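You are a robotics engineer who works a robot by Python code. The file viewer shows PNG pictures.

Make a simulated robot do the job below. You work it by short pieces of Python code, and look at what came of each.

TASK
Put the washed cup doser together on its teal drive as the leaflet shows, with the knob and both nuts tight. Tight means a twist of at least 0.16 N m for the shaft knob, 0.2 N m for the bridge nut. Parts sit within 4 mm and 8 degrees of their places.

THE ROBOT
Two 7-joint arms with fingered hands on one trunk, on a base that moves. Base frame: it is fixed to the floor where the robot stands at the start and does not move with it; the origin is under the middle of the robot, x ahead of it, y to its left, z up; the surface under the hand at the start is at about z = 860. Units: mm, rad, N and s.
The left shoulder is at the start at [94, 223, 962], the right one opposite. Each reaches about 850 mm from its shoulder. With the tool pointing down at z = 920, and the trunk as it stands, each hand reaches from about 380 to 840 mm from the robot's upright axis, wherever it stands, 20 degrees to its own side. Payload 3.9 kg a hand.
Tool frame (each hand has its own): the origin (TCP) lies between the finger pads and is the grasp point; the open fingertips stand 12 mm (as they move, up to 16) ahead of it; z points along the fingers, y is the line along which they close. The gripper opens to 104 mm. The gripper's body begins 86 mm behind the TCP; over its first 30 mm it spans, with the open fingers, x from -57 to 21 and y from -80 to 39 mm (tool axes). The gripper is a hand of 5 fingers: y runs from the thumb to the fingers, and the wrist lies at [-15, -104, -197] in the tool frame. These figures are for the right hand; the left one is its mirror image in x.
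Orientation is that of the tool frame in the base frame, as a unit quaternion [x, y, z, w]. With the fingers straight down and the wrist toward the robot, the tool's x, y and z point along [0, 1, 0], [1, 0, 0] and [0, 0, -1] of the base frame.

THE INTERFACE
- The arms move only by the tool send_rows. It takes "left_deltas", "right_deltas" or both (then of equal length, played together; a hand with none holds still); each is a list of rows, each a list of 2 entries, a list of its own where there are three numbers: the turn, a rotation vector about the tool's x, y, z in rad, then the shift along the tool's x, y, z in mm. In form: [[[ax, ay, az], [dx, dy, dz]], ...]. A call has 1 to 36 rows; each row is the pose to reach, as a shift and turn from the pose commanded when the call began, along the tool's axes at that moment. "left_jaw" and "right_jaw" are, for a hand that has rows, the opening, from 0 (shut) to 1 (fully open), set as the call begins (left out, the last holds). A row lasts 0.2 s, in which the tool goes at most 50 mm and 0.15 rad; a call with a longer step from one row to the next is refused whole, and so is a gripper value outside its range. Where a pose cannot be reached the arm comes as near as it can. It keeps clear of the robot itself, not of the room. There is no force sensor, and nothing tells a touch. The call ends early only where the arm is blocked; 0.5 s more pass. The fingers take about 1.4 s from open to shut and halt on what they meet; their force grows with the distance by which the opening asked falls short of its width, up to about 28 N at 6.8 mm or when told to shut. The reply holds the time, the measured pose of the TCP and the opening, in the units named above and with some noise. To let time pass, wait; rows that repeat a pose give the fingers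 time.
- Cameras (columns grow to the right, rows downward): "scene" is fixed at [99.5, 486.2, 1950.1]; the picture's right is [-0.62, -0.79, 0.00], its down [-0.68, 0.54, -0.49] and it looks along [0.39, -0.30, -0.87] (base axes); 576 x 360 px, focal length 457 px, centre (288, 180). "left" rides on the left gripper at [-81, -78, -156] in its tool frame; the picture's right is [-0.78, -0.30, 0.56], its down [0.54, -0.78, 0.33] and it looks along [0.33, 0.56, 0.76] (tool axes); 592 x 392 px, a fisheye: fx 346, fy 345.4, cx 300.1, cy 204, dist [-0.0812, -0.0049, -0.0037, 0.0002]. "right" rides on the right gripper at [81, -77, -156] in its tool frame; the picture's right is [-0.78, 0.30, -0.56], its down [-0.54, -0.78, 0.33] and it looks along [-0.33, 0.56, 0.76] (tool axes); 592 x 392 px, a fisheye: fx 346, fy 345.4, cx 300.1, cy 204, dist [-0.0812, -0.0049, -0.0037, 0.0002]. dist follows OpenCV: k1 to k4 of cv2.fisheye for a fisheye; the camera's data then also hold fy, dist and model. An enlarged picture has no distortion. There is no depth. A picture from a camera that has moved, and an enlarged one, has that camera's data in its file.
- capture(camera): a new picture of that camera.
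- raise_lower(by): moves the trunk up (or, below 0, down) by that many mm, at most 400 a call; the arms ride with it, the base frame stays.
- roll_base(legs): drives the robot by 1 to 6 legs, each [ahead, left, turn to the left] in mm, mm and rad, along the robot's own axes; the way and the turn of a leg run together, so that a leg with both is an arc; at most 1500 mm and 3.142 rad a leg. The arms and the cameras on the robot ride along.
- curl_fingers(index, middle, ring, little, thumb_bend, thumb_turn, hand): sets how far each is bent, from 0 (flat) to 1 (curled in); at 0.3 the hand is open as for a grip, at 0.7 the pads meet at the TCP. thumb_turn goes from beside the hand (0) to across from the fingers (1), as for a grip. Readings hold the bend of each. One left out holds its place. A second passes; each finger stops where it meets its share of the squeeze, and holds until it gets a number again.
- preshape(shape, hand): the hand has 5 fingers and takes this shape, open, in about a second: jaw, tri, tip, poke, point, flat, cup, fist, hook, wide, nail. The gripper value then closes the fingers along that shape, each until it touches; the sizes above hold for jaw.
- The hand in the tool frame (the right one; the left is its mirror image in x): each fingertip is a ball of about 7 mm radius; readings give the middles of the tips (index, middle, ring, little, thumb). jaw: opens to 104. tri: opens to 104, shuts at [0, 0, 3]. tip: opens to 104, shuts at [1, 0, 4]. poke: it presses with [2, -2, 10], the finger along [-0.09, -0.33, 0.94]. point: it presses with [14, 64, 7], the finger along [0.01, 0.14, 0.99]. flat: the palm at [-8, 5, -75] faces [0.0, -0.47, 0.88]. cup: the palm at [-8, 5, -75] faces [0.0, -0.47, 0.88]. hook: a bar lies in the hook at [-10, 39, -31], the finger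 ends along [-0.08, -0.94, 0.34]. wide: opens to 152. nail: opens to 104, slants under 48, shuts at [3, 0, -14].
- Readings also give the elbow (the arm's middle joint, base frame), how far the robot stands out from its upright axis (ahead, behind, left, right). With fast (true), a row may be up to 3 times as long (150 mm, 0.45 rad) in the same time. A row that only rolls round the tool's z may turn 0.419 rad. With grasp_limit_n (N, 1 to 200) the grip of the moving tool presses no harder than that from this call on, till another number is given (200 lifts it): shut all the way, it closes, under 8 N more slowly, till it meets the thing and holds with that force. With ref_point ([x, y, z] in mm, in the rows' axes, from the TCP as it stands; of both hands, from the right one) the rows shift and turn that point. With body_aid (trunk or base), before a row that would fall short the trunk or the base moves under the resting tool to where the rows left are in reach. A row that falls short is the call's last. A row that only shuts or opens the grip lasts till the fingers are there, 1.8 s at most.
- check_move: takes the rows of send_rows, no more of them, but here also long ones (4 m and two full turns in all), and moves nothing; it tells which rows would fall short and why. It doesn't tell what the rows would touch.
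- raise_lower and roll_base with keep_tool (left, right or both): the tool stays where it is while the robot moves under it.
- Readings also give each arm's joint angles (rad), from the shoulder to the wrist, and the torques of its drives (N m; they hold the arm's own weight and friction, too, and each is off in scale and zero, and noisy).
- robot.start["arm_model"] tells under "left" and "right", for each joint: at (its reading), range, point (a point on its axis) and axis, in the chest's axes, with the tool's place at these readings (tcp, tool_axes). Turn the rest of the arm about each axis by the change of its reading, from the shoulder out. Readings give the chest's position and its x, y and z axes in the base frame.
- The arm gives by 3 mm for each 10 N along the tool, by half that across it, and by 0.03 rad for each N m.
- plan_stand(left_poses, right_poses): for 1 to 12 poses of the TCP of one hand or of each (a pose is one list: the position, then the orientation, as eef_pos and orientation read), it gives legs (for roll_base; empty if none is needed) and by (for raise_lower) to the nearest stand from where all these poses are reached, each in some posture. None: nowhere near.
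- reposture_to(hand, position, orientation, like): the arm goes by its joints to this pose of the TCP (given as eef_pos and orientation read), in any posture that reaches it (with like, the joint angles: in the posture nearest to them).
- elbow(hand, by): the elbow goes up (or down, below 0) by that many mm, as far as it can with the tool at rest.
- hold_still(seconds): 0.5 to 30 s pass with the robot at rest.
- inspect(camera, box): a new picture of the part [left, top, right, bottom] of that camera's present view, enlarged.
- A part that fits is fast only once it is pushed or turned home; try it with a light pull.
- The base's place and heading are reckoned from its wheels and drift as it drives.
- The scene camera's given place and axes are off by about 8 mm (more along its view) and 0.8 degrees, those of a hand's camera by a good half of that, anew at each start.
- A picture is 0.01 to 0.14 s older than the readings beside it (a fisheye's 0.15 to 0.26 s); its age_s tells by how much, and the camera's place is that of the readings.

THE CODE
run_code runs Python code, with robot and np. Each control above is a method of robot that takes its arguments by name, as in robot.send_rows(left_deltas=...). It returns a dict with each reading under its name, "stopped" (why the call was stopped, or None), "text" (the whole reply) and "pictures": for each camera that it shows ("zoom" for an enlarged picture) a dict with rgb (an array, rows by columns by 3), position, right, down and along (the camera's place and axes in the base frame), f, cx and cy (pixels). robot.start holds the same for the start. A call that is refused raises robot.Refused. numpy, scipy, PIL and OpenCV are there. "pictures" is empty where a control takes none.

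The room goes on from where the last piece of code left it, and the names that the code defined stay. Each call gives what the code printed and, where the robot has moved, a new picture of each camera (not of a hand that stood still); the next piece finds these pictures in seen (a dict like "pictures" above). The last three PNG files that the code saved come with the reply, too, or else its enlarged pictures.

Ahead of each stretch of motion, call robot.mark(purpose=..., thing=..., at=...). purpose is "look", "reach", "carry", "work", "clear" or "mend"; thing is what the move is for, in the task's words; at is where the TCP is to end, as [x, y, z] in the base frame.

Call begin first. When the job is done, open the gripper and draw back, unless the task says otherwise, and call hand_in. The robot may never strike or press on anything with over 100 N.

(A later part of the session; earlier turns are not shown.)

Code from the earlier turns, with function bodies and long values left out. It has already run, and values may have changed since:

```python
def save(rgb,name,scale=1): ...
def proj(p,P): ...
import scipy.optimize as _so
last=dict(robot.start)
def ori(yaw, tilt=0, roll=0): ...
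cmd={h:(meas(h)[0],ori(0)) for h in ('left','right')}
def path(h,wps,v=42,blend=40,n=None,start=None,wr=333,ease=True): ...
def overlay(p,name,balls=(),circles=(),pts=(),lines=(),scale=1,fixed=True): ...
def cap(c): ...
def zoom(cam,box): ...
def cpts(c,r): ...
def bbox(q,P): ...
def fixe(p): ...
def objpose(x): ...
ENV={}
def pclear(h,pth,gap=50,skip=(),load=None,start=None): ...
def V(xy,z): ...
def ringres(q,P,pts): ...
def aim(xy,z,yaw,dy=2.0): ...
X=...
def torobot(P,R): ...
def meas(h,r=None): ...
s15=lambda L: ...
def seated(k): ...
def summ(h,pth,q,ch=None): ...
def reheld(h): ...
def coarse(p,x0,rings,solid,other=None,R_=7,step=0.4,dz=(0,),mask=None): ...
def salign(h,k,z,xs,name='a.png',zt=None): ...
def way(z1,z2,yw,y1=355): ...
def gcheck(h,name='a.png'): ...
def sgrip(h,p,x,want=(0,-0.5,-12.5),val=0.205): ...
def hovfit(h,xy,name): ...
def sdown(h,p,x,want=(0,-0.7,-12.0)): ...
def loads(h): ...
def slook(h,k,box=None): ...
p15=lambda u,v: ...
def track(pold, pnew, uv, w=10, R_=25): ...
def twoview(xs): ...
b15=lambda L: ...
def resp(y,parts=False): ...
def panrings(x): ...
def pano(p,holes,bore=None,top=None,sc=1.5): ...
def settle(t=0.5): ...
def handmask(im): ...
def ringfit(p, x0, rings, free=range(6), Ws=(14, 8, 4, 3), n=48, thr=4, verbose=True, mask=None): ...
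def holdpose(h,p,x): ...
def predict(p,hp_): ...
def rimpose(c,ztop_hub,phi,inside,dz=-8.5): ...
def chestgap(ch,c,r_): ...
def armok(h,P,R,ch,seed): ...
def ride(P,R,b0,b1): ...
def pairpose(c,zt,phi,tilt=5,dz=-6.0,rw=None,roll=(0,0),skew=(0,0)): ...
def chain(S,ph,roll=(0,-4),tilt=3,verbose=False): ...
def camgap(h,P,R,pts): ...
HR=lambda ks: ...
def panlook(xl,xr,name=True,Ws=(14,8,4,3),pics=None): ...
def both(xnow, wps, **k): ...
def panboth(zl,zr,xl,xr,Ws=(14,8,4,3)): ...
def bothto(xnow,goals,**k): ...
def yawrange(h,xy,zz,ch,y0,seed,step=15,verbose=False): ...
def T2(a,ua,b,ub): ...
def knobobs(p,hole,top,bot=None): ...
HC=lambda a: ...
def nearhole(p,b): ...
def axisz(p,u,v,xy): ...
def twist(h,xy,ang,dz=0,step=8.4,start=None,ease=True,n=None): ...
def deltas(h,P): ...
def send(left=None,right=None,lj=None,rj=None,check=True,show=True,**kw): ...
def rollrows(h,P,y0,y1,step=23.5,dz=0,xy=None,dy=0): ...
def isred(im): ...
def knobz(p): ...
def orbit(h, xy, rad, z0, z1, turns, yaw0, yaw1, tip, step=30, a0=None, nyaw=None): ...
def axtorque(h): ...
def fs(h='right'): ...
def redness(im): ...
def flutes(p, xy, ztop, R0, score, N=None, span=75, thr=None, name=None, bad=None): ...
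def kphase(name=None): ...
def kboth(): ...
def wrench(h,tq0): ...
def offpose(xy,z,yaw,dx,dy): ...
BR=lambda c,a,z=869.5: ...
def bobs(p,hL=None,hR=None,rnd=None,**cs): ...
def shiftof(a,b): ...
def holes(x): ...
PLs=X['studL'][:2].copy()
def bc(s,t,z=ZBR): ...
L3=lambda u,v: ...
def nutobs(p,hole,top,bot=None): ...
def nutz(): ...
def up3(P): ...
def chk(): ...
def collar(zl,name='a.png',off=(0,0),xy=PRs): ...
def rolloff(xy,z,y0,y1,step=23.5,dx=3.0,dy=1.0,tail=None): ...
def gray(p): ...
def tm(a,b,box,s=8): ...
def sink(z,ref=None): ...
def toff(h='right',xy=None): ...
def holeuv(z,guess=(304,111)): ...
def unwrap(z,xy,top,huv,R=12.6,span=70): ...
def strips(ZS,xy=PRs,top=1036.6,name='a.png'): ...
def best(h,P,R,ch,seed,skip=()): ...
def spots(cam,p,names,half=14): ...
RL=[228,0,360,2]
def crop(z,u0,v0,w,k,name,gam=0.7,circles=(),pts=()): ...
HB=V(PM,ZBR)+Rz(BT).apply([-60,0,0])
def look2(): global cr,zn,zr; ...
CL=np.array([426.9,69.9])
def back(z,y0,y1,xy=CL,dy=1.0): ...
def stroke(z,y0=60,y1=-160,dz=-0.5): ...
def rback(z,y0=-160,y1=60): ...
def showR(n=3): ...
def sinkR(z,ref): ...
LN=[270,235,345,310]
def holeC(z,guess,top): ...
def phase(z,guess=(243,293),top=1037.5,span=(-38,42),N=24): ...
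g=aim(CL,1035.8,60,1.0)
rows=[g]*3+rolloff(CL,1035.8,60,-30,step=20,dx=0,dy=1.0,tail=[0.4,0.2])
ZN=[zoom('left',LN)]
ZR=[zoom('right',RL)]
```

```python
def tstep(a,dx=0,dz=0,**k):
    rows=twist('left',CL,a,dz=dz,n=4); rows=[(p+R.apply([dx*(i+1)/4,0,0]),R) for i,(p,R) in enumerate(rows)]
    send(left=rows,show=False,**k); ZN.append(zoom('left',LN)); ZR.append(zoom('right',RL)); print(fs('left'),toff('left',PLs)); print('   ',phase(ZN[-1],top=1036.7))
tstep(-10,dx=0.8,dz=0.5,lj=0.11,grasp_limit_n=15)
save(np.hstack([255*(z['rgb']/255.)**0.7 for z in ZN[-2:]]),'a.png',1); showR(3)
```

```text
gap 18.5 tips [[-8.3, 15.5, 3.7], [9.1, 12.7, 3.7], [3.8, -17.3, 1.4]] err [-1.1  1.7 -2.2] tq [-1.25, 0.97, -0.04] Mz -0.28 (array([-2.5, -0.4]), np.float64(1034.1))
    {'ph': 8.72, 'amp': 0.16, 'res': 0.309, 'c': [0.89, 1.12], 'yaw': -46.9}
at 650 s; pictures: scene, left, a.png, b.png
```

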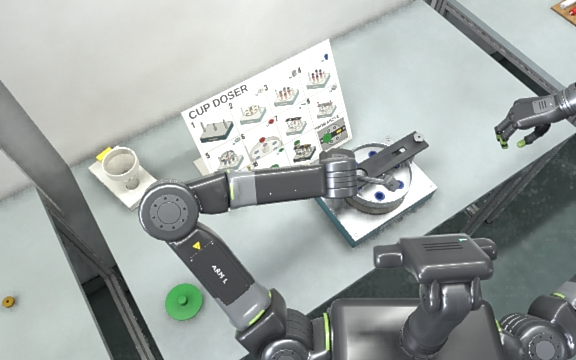

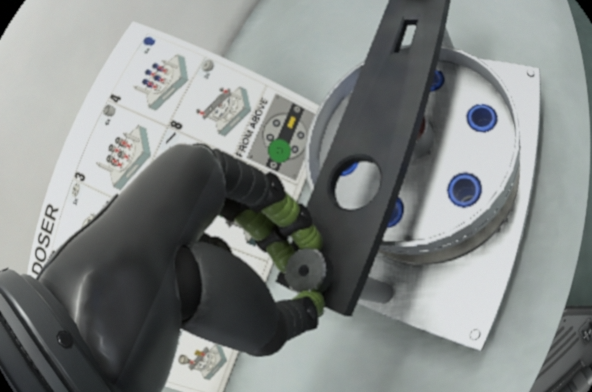

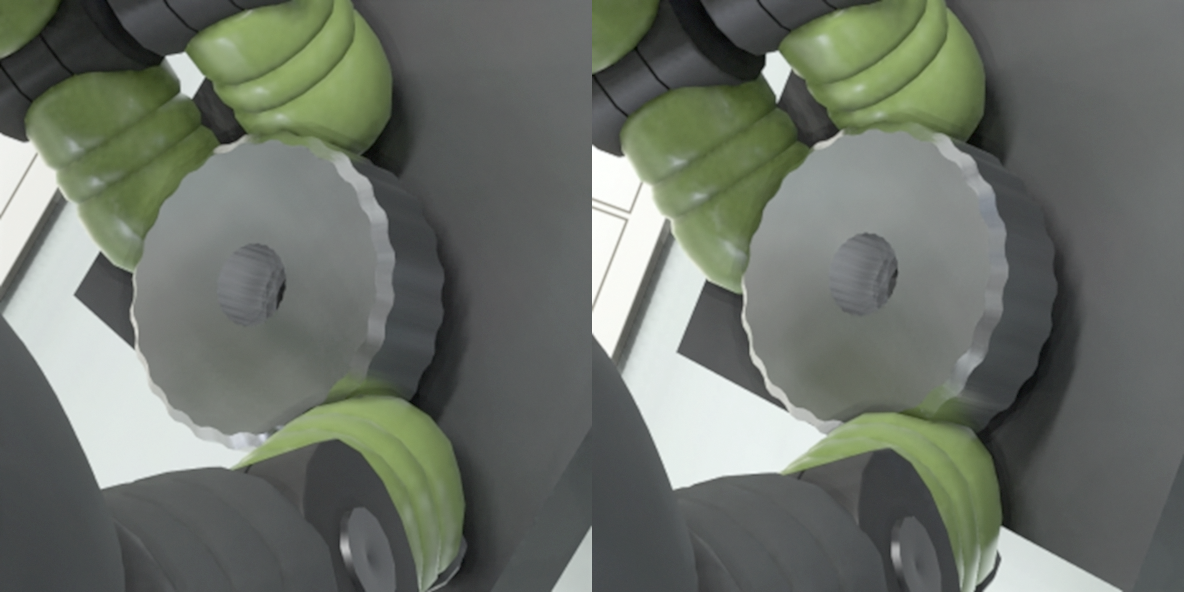

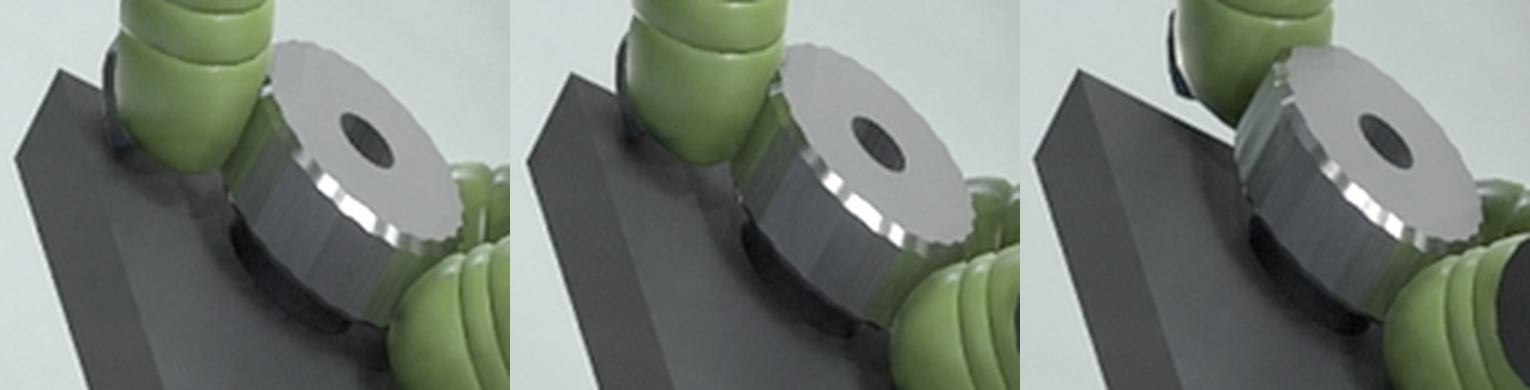

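```python
RREF=ZR[0]; hR0=holeuv(RREF,guess=(302,157)); print(hR0)
def stripsR(L,name='a.png'):
    U=[]
    for z in L:
        hv=hR0+tm(gray(RREF),gray(z),(290,145,316,169),s=14)[0]
        u,a0=unwrap(z,PLs,1036.7,hv,span=60); U.append(np.clip(255*(u/190)**0.7,0,255)); U.append(np.full((6,u.shape[1]),255))
    im=np.vstack(U); im=np.stack([im]*3,-1); im[::4,::120]=[255,0,0]; save(im.astype(np.uint8),name,1)
stripsR(ZR)
U=[]
for z,gs in zip(ZN,[(255,282),(251,284),(271,274)]):
    c=holeC(z,gs,1036.7); hv=proj(fixe(z),V(c,1036.7)); print(phase(z,gs,1036.7))
```

```text
[301.86 156.39]
{'ph': 10.76, 'amp': 0.2, 'res': 0.035, 'c': [-0.03, -0.81], 'yaw': -30.0}
{'ph': 5.27, 'amp': 0.18, 'res': 0.05, 'c': [0.61, -0.53], 'yaw': -36.7}
{'ph': 1.7, 'amp': 0.17, 'res': 0.014, 'c': [-0.61, -0.41], 'yaw': -46.9}
at 650 s; pictures: a.png
```

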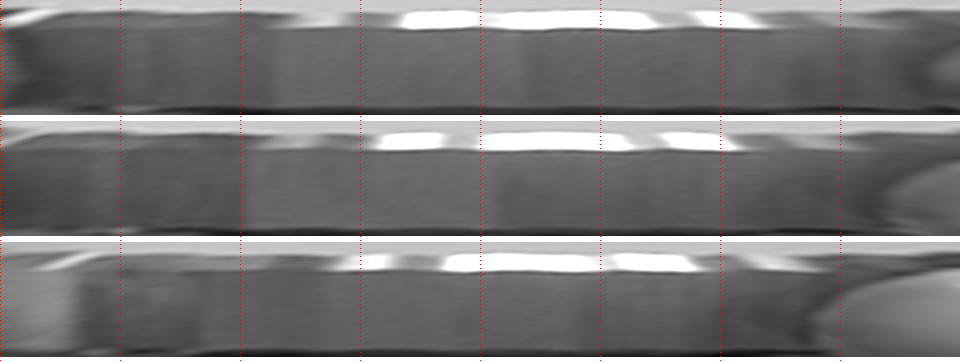

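```python
g=offpose(CL,1036.8,-47,0.0,1.0)
send(left=[cmd['left'],g,g],lj=0.30,show=False); print(fs('left'),toff('left',PLs))
ZN=[zoom('left',LN)]; ZR=[ZR[-1],zoom('right',RL)]; save(255*(ZN[0]['rgb']/255.)**0.7,'b.png',1); stripsR(ZR)
z=ZN[0]; c=holeC(z,(255,282),1036.7); print(z['Rt'].inv().apply(V(c,1036.7)-z['tcp']))
```

```text
gap 32.6 tips [[-9.3, 23.5, 4.1], [8.0, 21.6, 3.4], [0.9, -24.1, 2.4]] err [-1.9 -0.8 -1.7] tq [-0.89, 0.23, -0.03] Mz -0.11 (array([ 0.6, -1.8]), np.float64(1035.1))
[ 0.08 -0.57 -2.13]
at 652 s; pictures: scene, left, b.png, a.png
```

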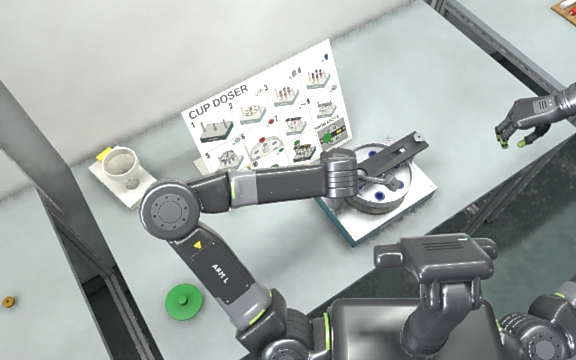

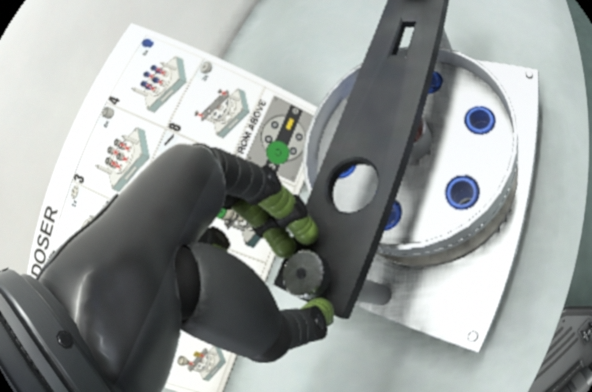

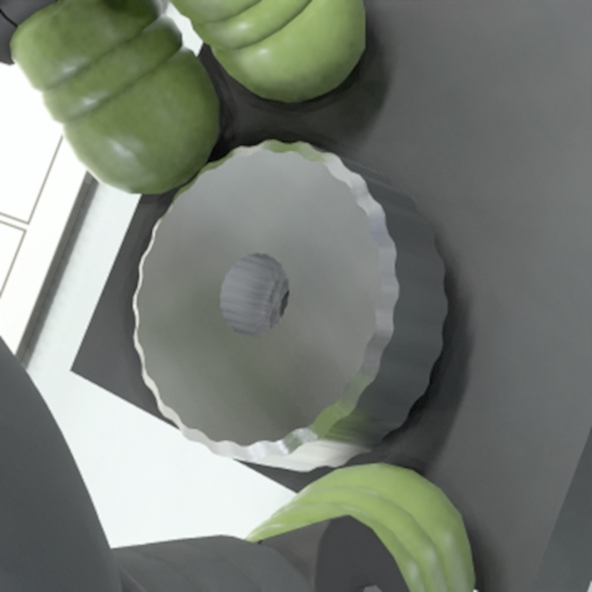

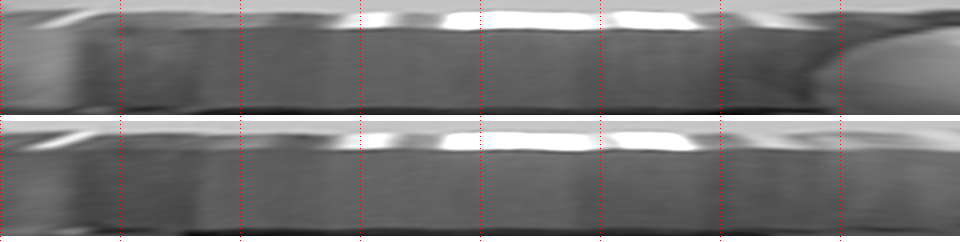

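```python
g=offpose(CL,1036.8,-47,0.6,0.6)
send(left=[g,g,g],lj=0.04,grasp_limit_n=24,show=False); print(fs('left'),toff('left',PLs)); ZR=[zoom('right',RL)]
def tstep(a,dx=0,dz=0,**k):
    rows=twist('left',CL,a,dz=dz,n=4); rows=[(p+R.apply([dx*(i+1)/4,0,0]),R) for i,(p,R) in enumerate(rows)]
    send(left=rows,show=False,**k); ZN.append(zoom('left',LN)); ZR.append(zoom('right',RL)); print(fs('left'),toff('left',PLs))
if abs(last['left_fingertips'][4][0])<3: tstep(-11)
stripsR(ZR); save(np.hstack([255*(z['rgb']/255.)**0.7 for z in ZN[-2:]]),'b.png',1)
```

```text
gap 17.1 tips [[-9.3, 14.6, 3.7], [9.9, 15.2, 2.8], [1.0, -17.9, 2.9]] err [-1.6 -0.2 -1.2] tq [-1.57, 0.28, 0.06] Mz -0.05 (array([-0.6, -1.1]), np.float64(1035.6))
gap 16.1 tips [[-9.1, 15.2, 4.1], [8.0, 14.0, 2.5], [-2.0, -17.5, 3.8]] err [-1.5 -0.3  0.9] tq [-1.58, 0.9, -0.04] Mz -0.21 (array([-0.8, -1.2]), np.float64(1037.7))
code427:6: RuntimeWarning: invalid value encountered in power
  u,a0=unwrap(z,PLs,1036.7,hv,span=60); U.append(np.clip(255*(u/190)**0.7,0,255)); U.append(np.full((6,u.shape[1]),255))
code427:7: RuntimeWarning: invalid value encountered in cast
  im=np.vstack(U); im=np.stack([im]*3,-1); im[::4,::120]=[255,0,0]; save(im.astype(np.uint8),name,1)
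at 655 s; pictures: scene, left, a.png, b.png
```

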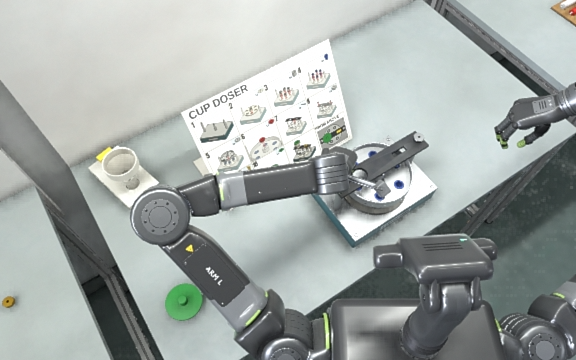

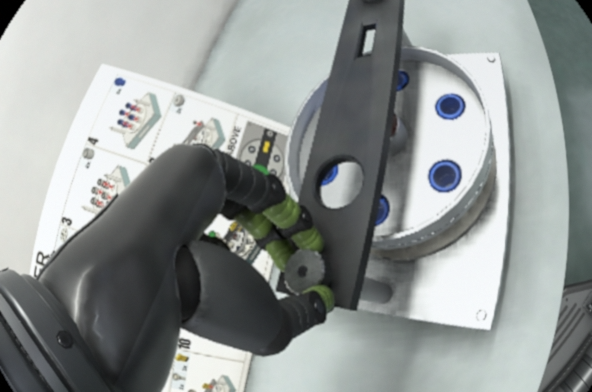

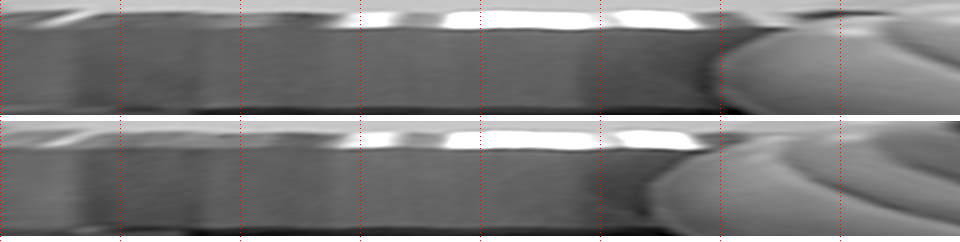

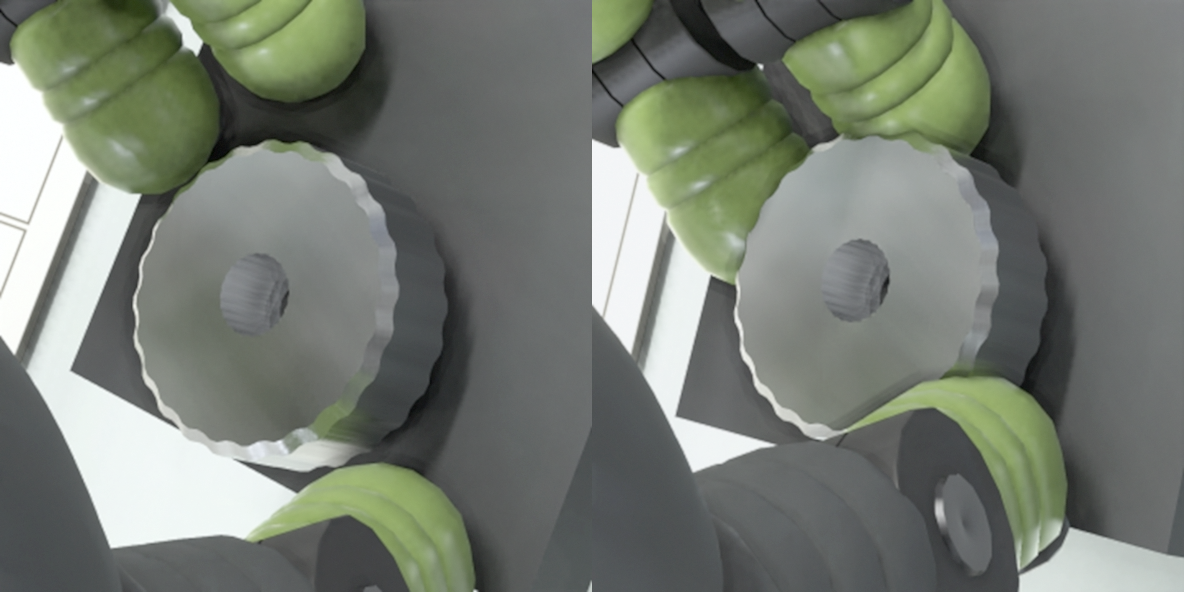

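```python
tstep(-10,dx=0.8,dz=-1.2)
stripsR(ZR); save(np.hstack([255*(z['rgb']/255.)**0.7 for z in ZN[-2:]]),'b.png',1)
```

```text
gap 16.9 tips [[-8.3, 15.1, 4.3], [9.0, 13.4, 2.9], [-4.1, -16.5, 2.8]] err [-1.6 -0.1  0.2] tq [-1.22, 1.31, -0.17] Mz -0.37 (array([-1.6, -1. ]), np.float64(1035.8))
at 656 s; pictures: scene, left, a.png, b.png
```

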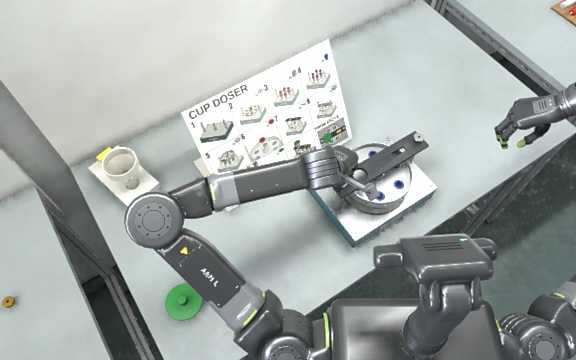

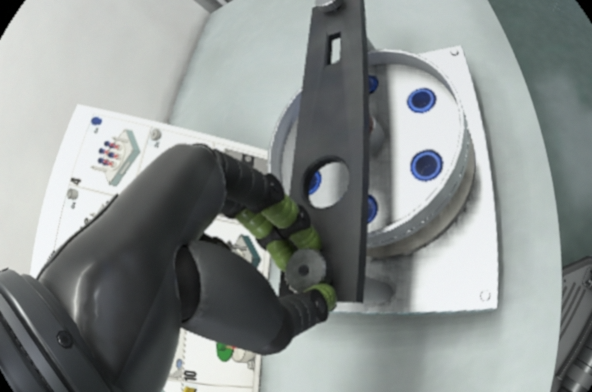

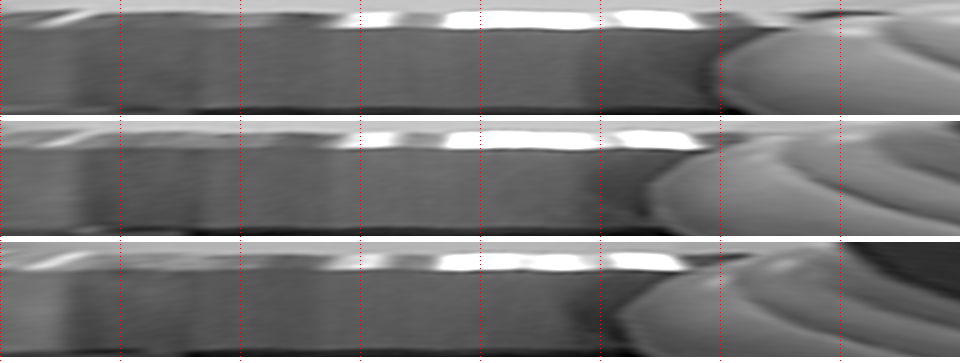

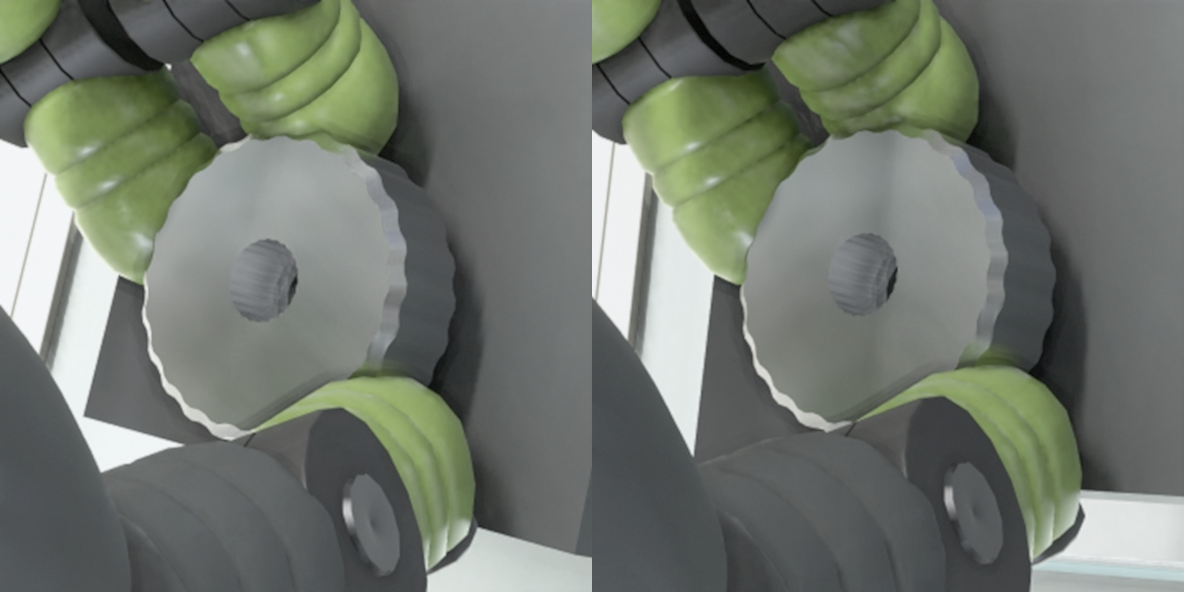

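```python
tstep(-9,dx=1.2,dz=-0.3,lj=0.03,grasp_limit_n=26)
stripsR(ZR); save(np.hstack([255*(z['rgb']/255.)**0.7 for z in ZN[-2:]]),'b.png',1)
```

```text
gap 17.4 tips [[-8.6, 16.4, 2.8], [9.2, 12.6, 3.7], [-3.4, -16.9, 1.2]] err [-3.   0.1  0.3] tq [-1.71, 0.92, -0.37] Mz -0.41 (array([-1.6, -0.5]), np.float64(1035.6))
at 657 s; pictures: scene, left, a.png, b.png
```

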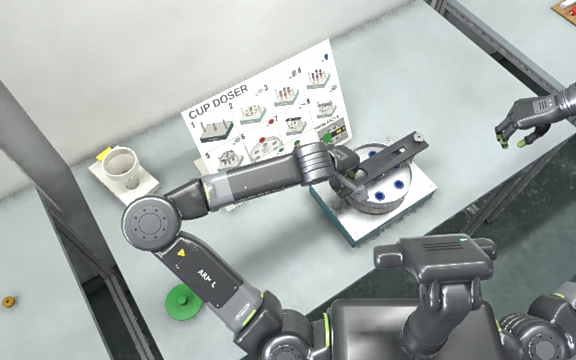

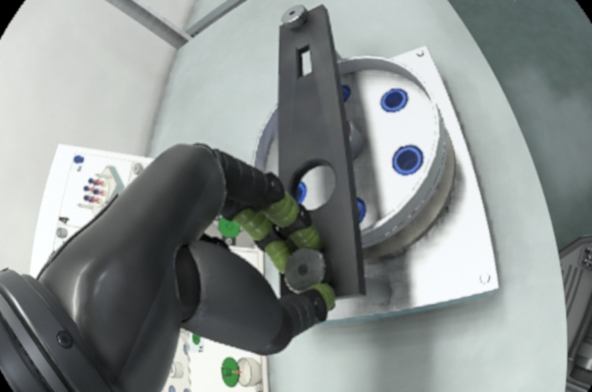

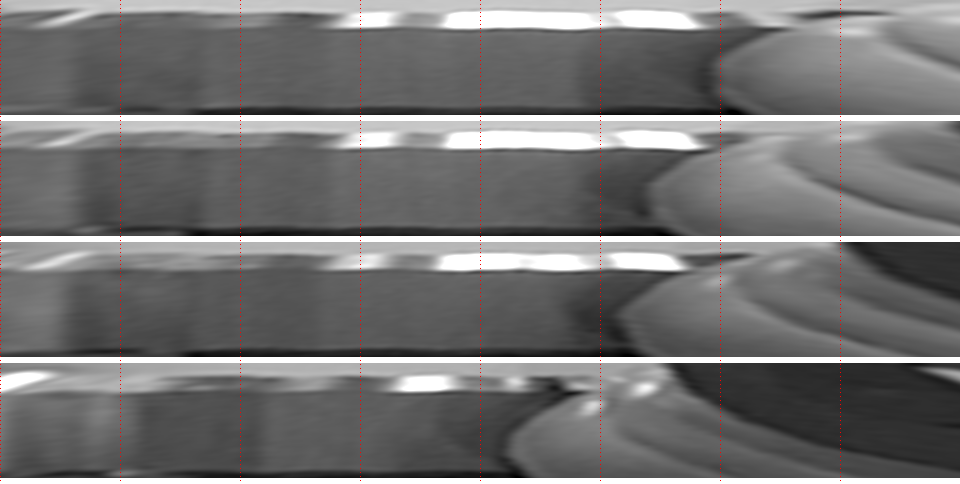

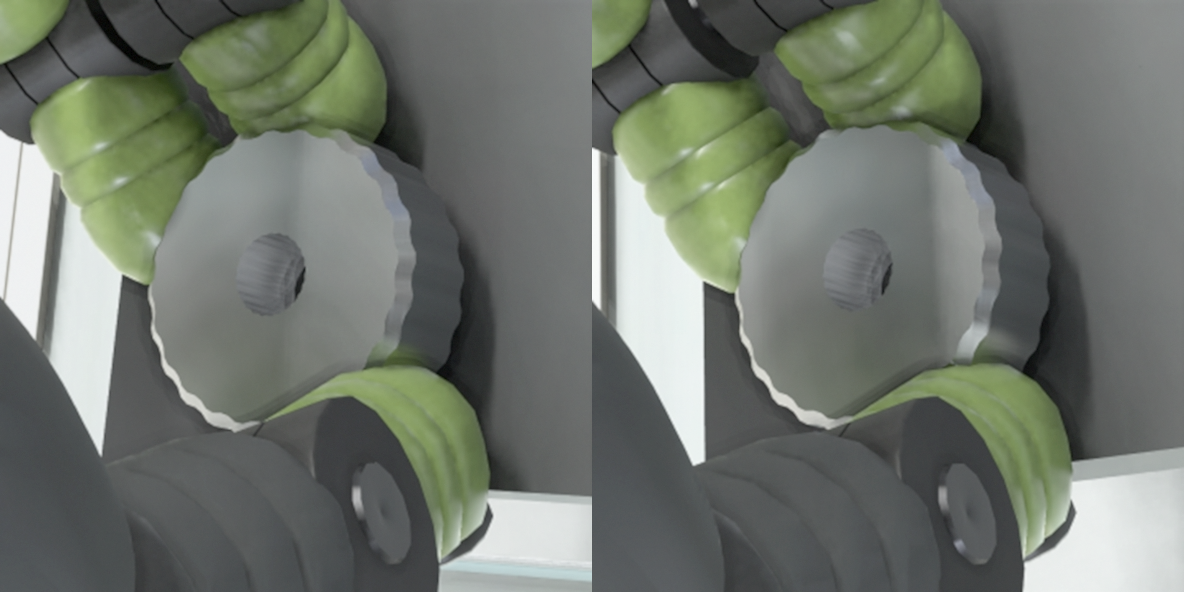

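```python
tstep(-5.5,dx=0.0,dz=-0.2,lj=0.02,grasp_limit_n=27)
stripsR(ZR[-3:]); save(np.hstack([255*(z['rgb']/255.)**0.7 for z in ZN[-2:]]),'b.png',1)
for z in ZN[-4:]: print(phase(z,(268,274),1036.7,span=(-25,42)))
```

```text
gap 4.5 tips [[-11.1, 10.2, 3.9], [5.4, 10.9, 2.9], [8.2, 7.4, -5.3]] err [ 1.2 -4.8  1.6] tq [1.44, -1.11, -0.11] Mz -0.16 (array([-5.1, -5.9]), np.float64(1036.7))
{'ph': 2.16, 'amp': 0.17, 'res': 0.03, 'c': [1.0, -0.66], 'yaw': -57.9}
{'ph': 0.58, 'amp': 0.17, 'res': 0.054, 'c': [0.11, -0.69], 'yaw': -67.6}
{'ph': 9.82, 'amp': 0.14, 'res': 0.032, 'c': [0.37, -1.49], 'yaw': -76.6}
{'ph': 8.94, 'amp': 0.42, 'res': 0.481, 'c': [5.12, -6.01], 'yaw': -82.5}
at 658 s; pictures: scene, left, a.png, b.png
```

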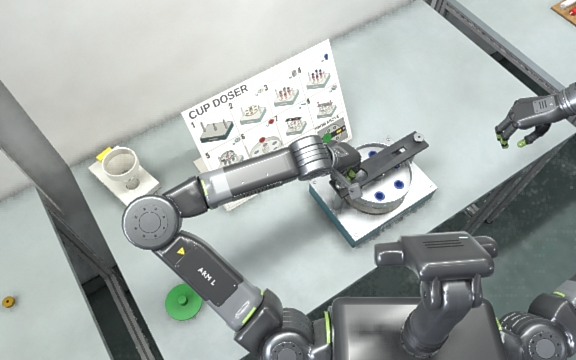

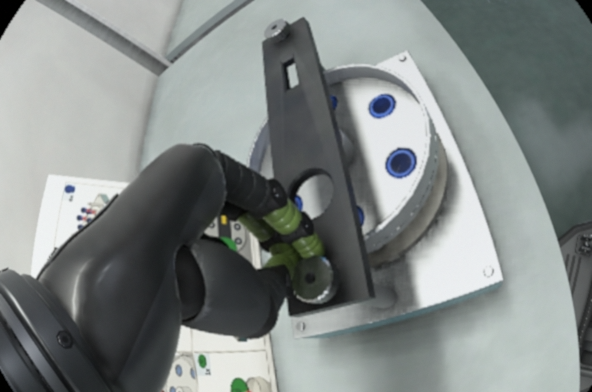

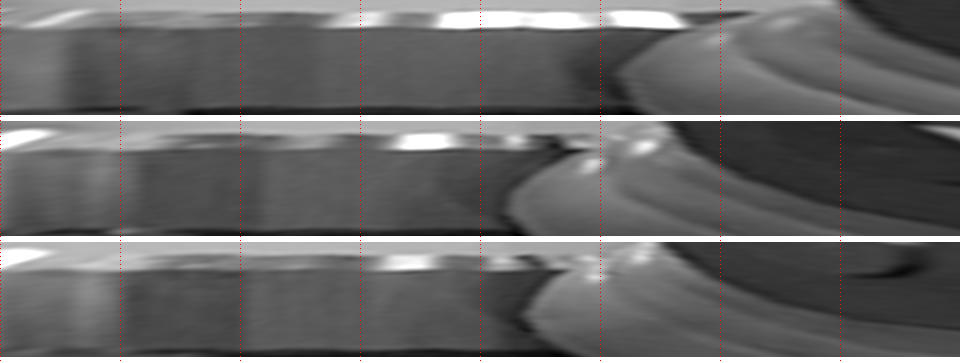

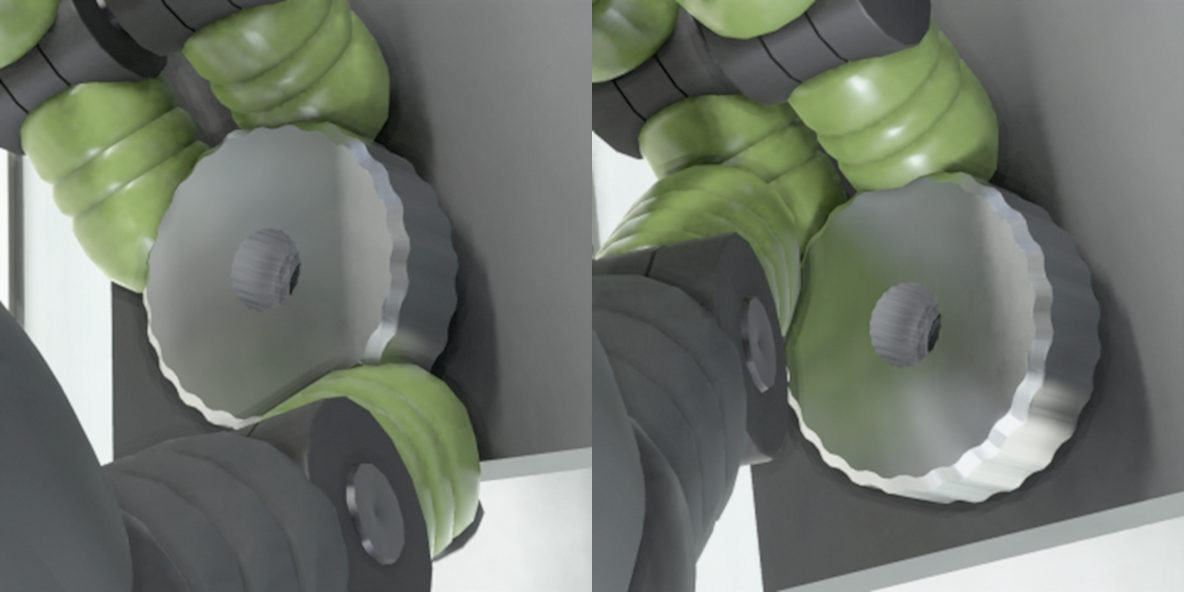

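```python
robot.mark(purpose='clear',thing='bridge nut',at=torobot(V(PLs,1065),ori(0))[0].tolist())
p0,R0=cmd['left']
rows=[(p0+R0.apply([4,5,0])+[0,0,2],R0),(p0+R0.apply([7,10,0])+[0,0,9],R0),(p0+R0.apply([8,13,0])+[0,0,21],R0),(p0+R0.apply([8,13,0])+[0,0,27],R0)]
send(left=rows,grasp_limit_n=8,show=False); print(fs('left')); ZR.append(zoom('right',RL)); stripsR(ZR[-3:]); showR(1)
ENV['nutLs']=('cyl',np.array(PLs),13,1021.6,1037); ENV.pop('nutL',None)
zs=zoom('scene',[85,135,165,215]); 
F=X['funnel']
overlay(zs,'c.png',circles=[(F,43),(V(F,882),18)],scale=1.6)
```

```text
gap 3.3 tips [[-9.2, 7.6, 4.2], [9.0, 7.9, 3.0], [-0.8, -8.8, 2.4]] err [-1.3 -1.4  0.1] tq [-0.5, 0.88, 0.01] Mz -0.05
at 660 s; pictures: scene, left, a.png, b.png, c.png
```

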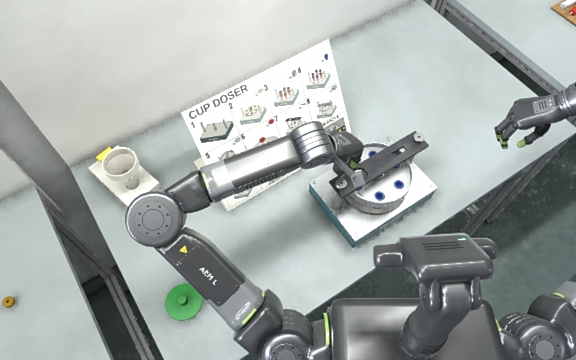

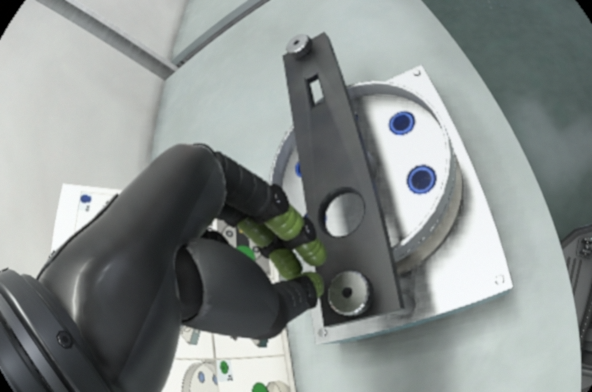

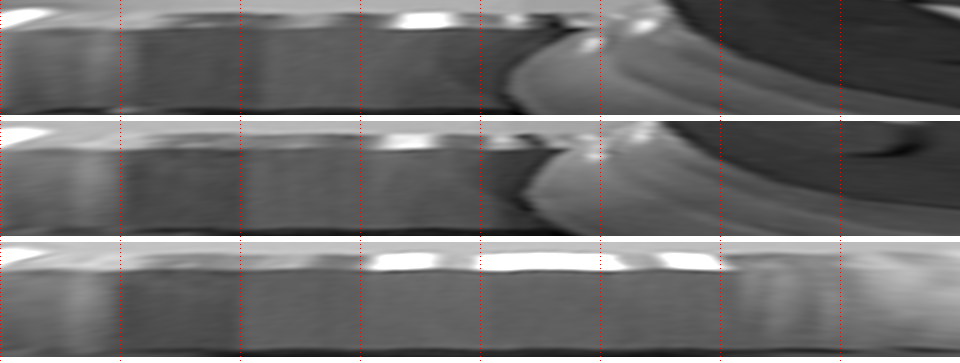

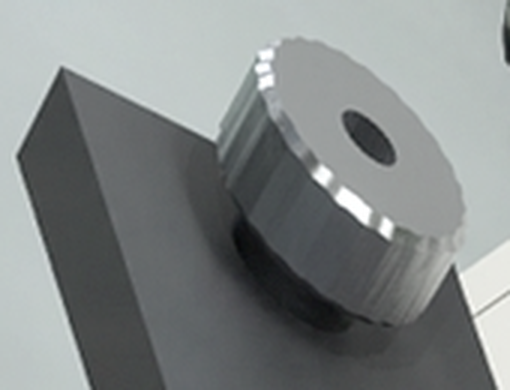

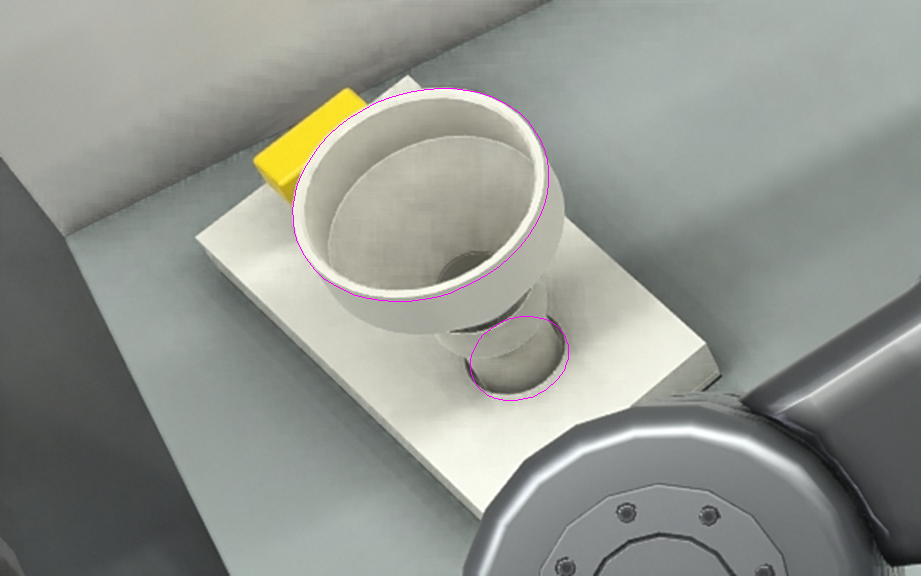

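```python
RF=ori(-20); F=np.array([821.0,442.2,997.3])
robot.mark(purpose='reach',thing='funnel',at=torobot(V(F,988),RF)[0].tolist())
pL=path('left',[(np.array([450,110,1085.]),ori(-76)),(np.array([600,370,1085.]),ori(-50)),(V(F,1075)+[-25,-5,0],ori(-22)),(V(F,1035),RF)],blend=[25,90,40],v=46)
pclear('left',pL[2:],104,start=pL[1]); pclear('left',pL[:3],50); print(summ('left',pL,last['left_joint angles']))
send(left=pL+[pL[-1]],lj=1.0,grasp_limit_n=14)
pl=cap('left'); overlay(pl,'a.png',circles=[(F,42),(V(F,975),42),(V(F,882),18)],scale=1.5)
```

```text
left 14 rows, clear [(29.2, 'funnel', 13), (41.4, 'nutLs', 0), (50.1, 'bridge', 0), (53.0, 'studL', 0)]
left 3 rows, clear [(20.6, 'nutLs', 0), (31.5, 'bridge', 0), (32.0, 'studL', 0)]
(array([ 2.41,  1.38, -1.93,  1.2 ,  1.5 , -1.29,  0.11]), array([ 466.,  600., 1125.]), 0, (163, 'table', 8), np.float64(1.62))
clock 663.8 stopped None base [52.1, 244.3, -0.659] chest [59.4, 240.1, 1082.4]
left [ 820.01  442.56 1036.4 ] err [-0.99  0.36  1.4 ] [ 0.16 -0.03 -0.1 ] gap 97.6 q [ 2.34  1.39 -1.82  1.23  1.46 -1.32  0.12]
right [ 245.96 -295.79 1077.6 ] err [-0.84 -0.59  1.8 ] [0.26 0.02 0.28] gap 20.5 q [ 2.09  0.99 -1.53  1.31  2.27 -1.64 -0.96]
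at 664 s; pictures: scene, left, a.png
```

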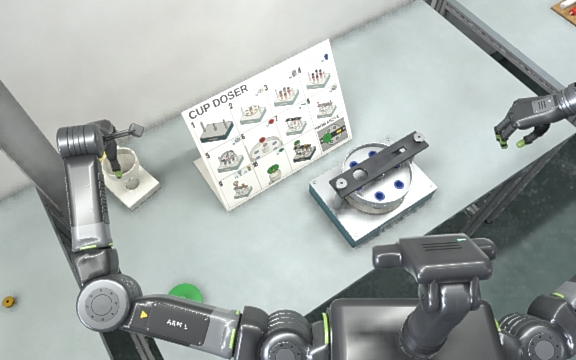

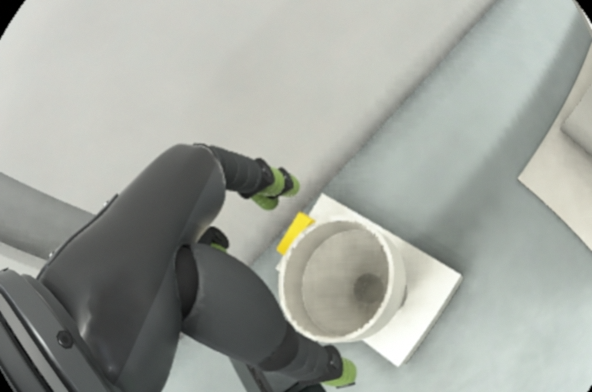

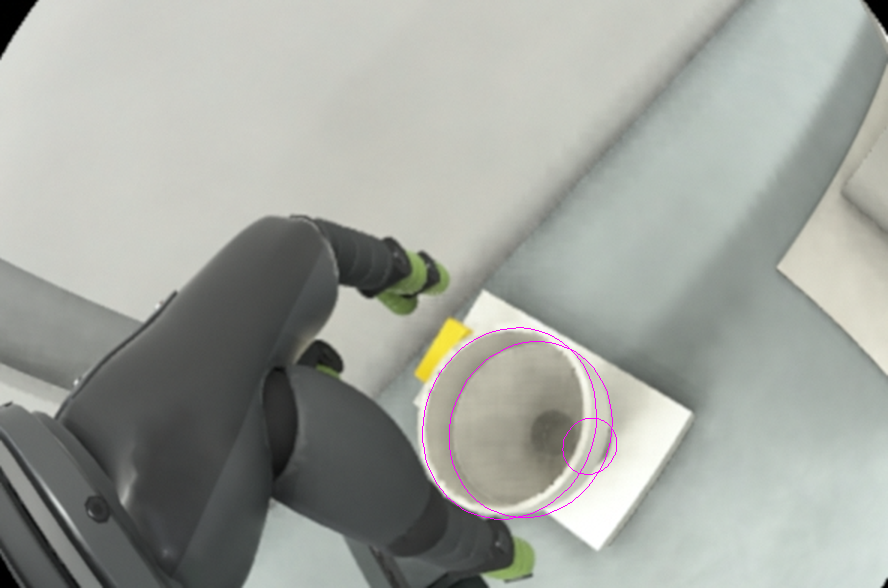

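```python
zf=zoom('left',[262,200,422,360]); overlay(zf,'a.png',circles=[(F,42)],scale=1.5)
zw=zoom('left',[262,185,342,265]); save(zw['rgb'],'b.png',1.5)
zs2=zoom('scene',[85,135,165,215]); print(last['left_fingertips'])
```

```text
[[-9.2, 57.0, 3.0], [9.5, 58.6, 3.9], [24.8, -7.3, -54.5], [36.0, -8.0, -62.1], [0.1, -58.4, 2.8]]
at 668 s; pictures: a.png, b.png
```

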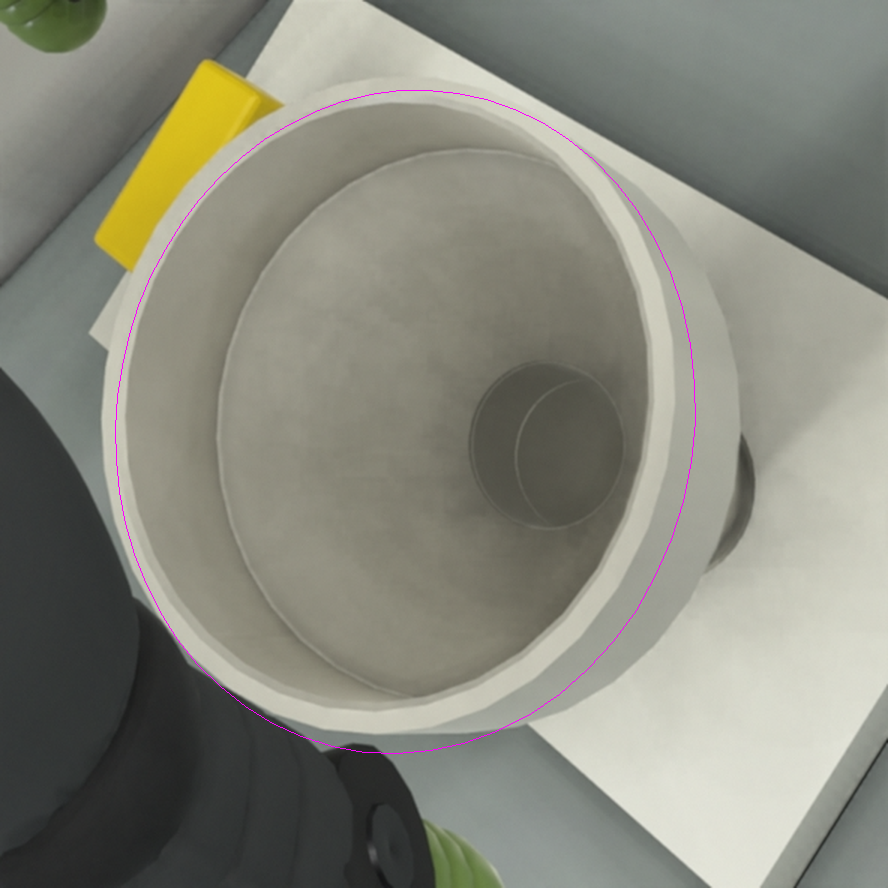

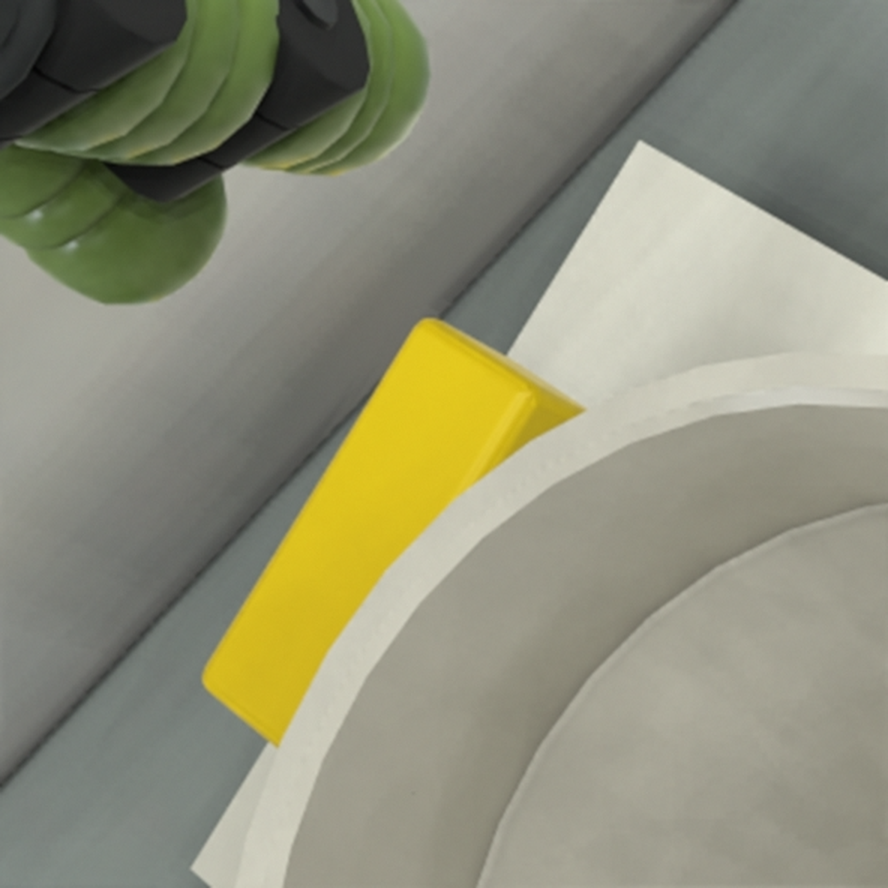

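```python
rimL=s15([(102,420),(127,277),(285,103),(400,77),(500,95),(600,165),(665,300),(675,400),(655,530),(590,640),(500,710),(380,734),(270,715),(120,530)])
rimS=[(a/1.6,b/1.6) for a,b in [(294,215),(310,155),(370,103),(440,88),(510,103),(545,150),(545,195),(510,250),(450,287),(390,298),(330,280)]]
qf=fixe(zf); qs=fixe(zs)
def rs(y):
    R=objpose([*y[:3],y[4],y[5],0])[1]; Pr=y[:3]+R.apply(cpts((0,0,0),y[3]))
    Pt=y[:3]+R.apply(cpts((0,0,-y[6]),y[7]))
    return np.r_[ringres(qf,Pr,rimL),ringres(qs,Pr,rimS)*0.7,bbox(qf,Pt)-np.array(b15((470,626,361,529))),y[4]*1.0,y[5]*1.0]
s=_so.least_squares(rs,[*F,42,0,0,60,13],loss='soft_l1',f_scale=1.5); print(s.x.round(1),rs(s.x).round(0))
WP=[T2([(zw,*np.array(a)/1.5),(zs,*np.array(b)/1.6)]) if False else None for a,b in []]
```

```text
[824.2 442.6 996.4  42.5  -0.1  -0.7  62.1  13.2] [-0.  2.  2. -0.  0.  1. -3. -4.  0.  1.  1. -3.  0. -2. -2. -1. -1. -1.  1.  2.  2.  1.  0.  0.  0.  0. -0. -1. -0. -0. -1.]
at 668 s; pictures: none, as the robot has not moved
```

```python
F=np.array([824.2,442.6,996.4]); ENV['funnel']=('cyl',F[:2],42.5,950,996.5); ENV['funnelneck']=('cyl',F[:2],20,861,950)
g=V(F,987.0)+[1.2,-0.2,0]
pL=path('left',[(V(g,1015),RF),(g,RF)],v=16,blend=10); pclear('left',pL,100,skip=('funnel',))
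send(left=pL+[pL[-1]],show=False); print(fs('left'),toff('left',F[:2]))
zf=zoom('left',[210,170,410,370]); overlay(zf,'a.png',circles=[(F,42.5)],scale=1.5)
```

```text
left 5 rows, clear [(26.0, 'wiper', 4), (42.4, 'funnelneck', 4), (83.2, 'wall', 2)]
gap 97.6 tips [[-9.2, 57.0, 3.0], [9.5, 58.6, 3.9], [0.1, -58.4, 2.8]] err [ 0.4 -0.4  0.3] tq [-0.22, 0.88, -0.03] Mz -0.08 (array([-0. , -1.7]), np.float64(987.3))
at 672 s; pictures: scene, left, a.png
```

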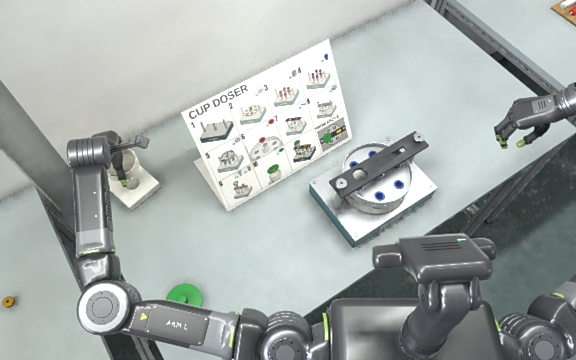

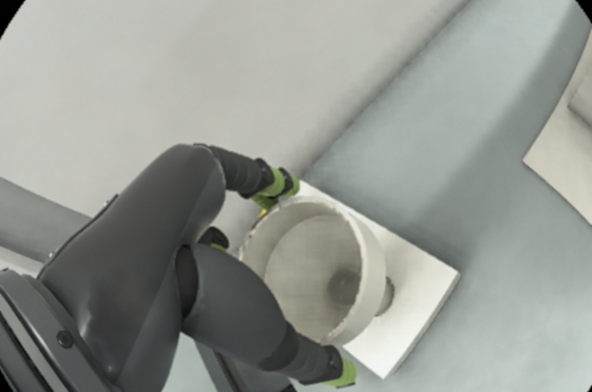

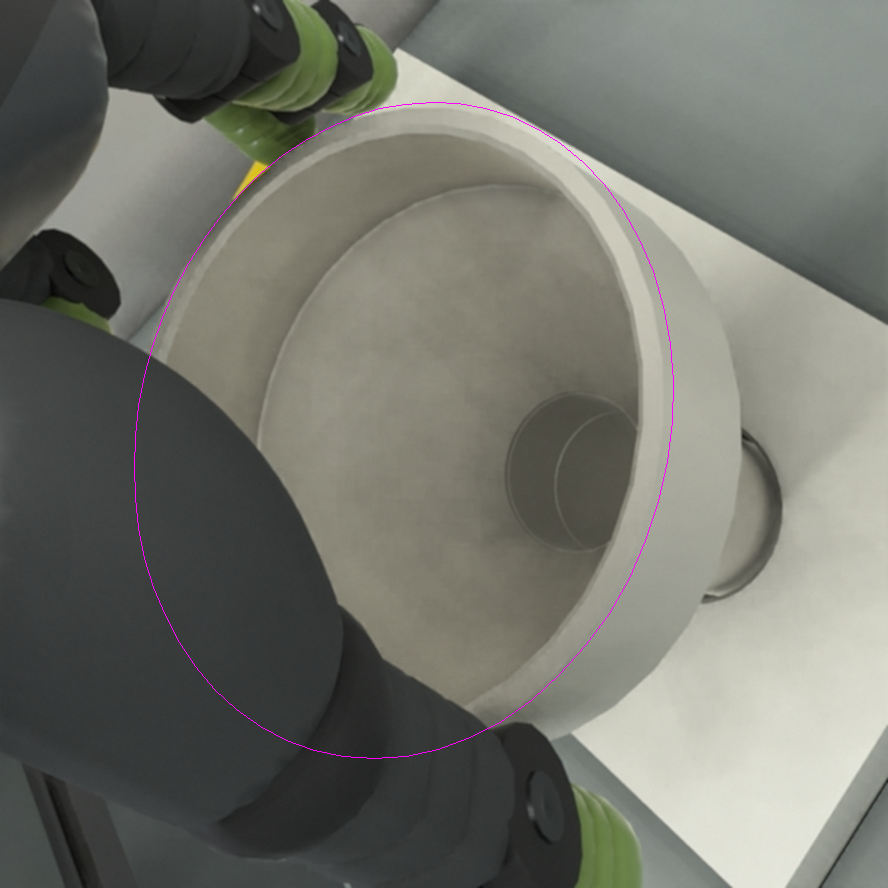

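```python
g2=(cmd['left'][0]+RF.apply([0,-1.0,0]),RF)
send(left=[g2]*3,lj=0.72,grasp_limit_n=13,show=False); print(fs('left'),toff('left',F[:2]))
robot.mark(purpose='carry',thing='funnel',at=torobot(V(HB,1090),RF)[0].tolist())
pL=path('left',[(g2[0]+[0,0,48],RF)],v=14)
send(left=pL+[pL[-1]],show=False); print(fs('left'))
zf=zoom('left',[210,170,410,370]); P,R=meas('left'); overlay(zf,'a.png',circles=[(F+[0,0,48],42.5)],scale=1.5)
zs=zoom('scene',[75,115,175,215]); save(zs['rgb'],'b.png',1.6)
```

```text
gap 84.6 tips [[-9.3, 46.0, 4.5], [9.2, 46.0, 4.0], [-0.1, -47.1, 4.4]] err [ 0.2 -1.5  1. ] tq [-0.12, 1.06, -0.06] Mz -0.16 (array([ 1.1, -0.9]), np.float64(988.0))
gap 84.1 tips [[-8.8, 45.9, 4.9], [8.5, 46.2, 3.6], [-0.1, -47.1, 4.4]] err [-0.1 -1.5  0.4] tq [-0.24, 0.93, -0.02] Mz -0.07
at 677 s; pictures: scene, left, a.png, b.png
```

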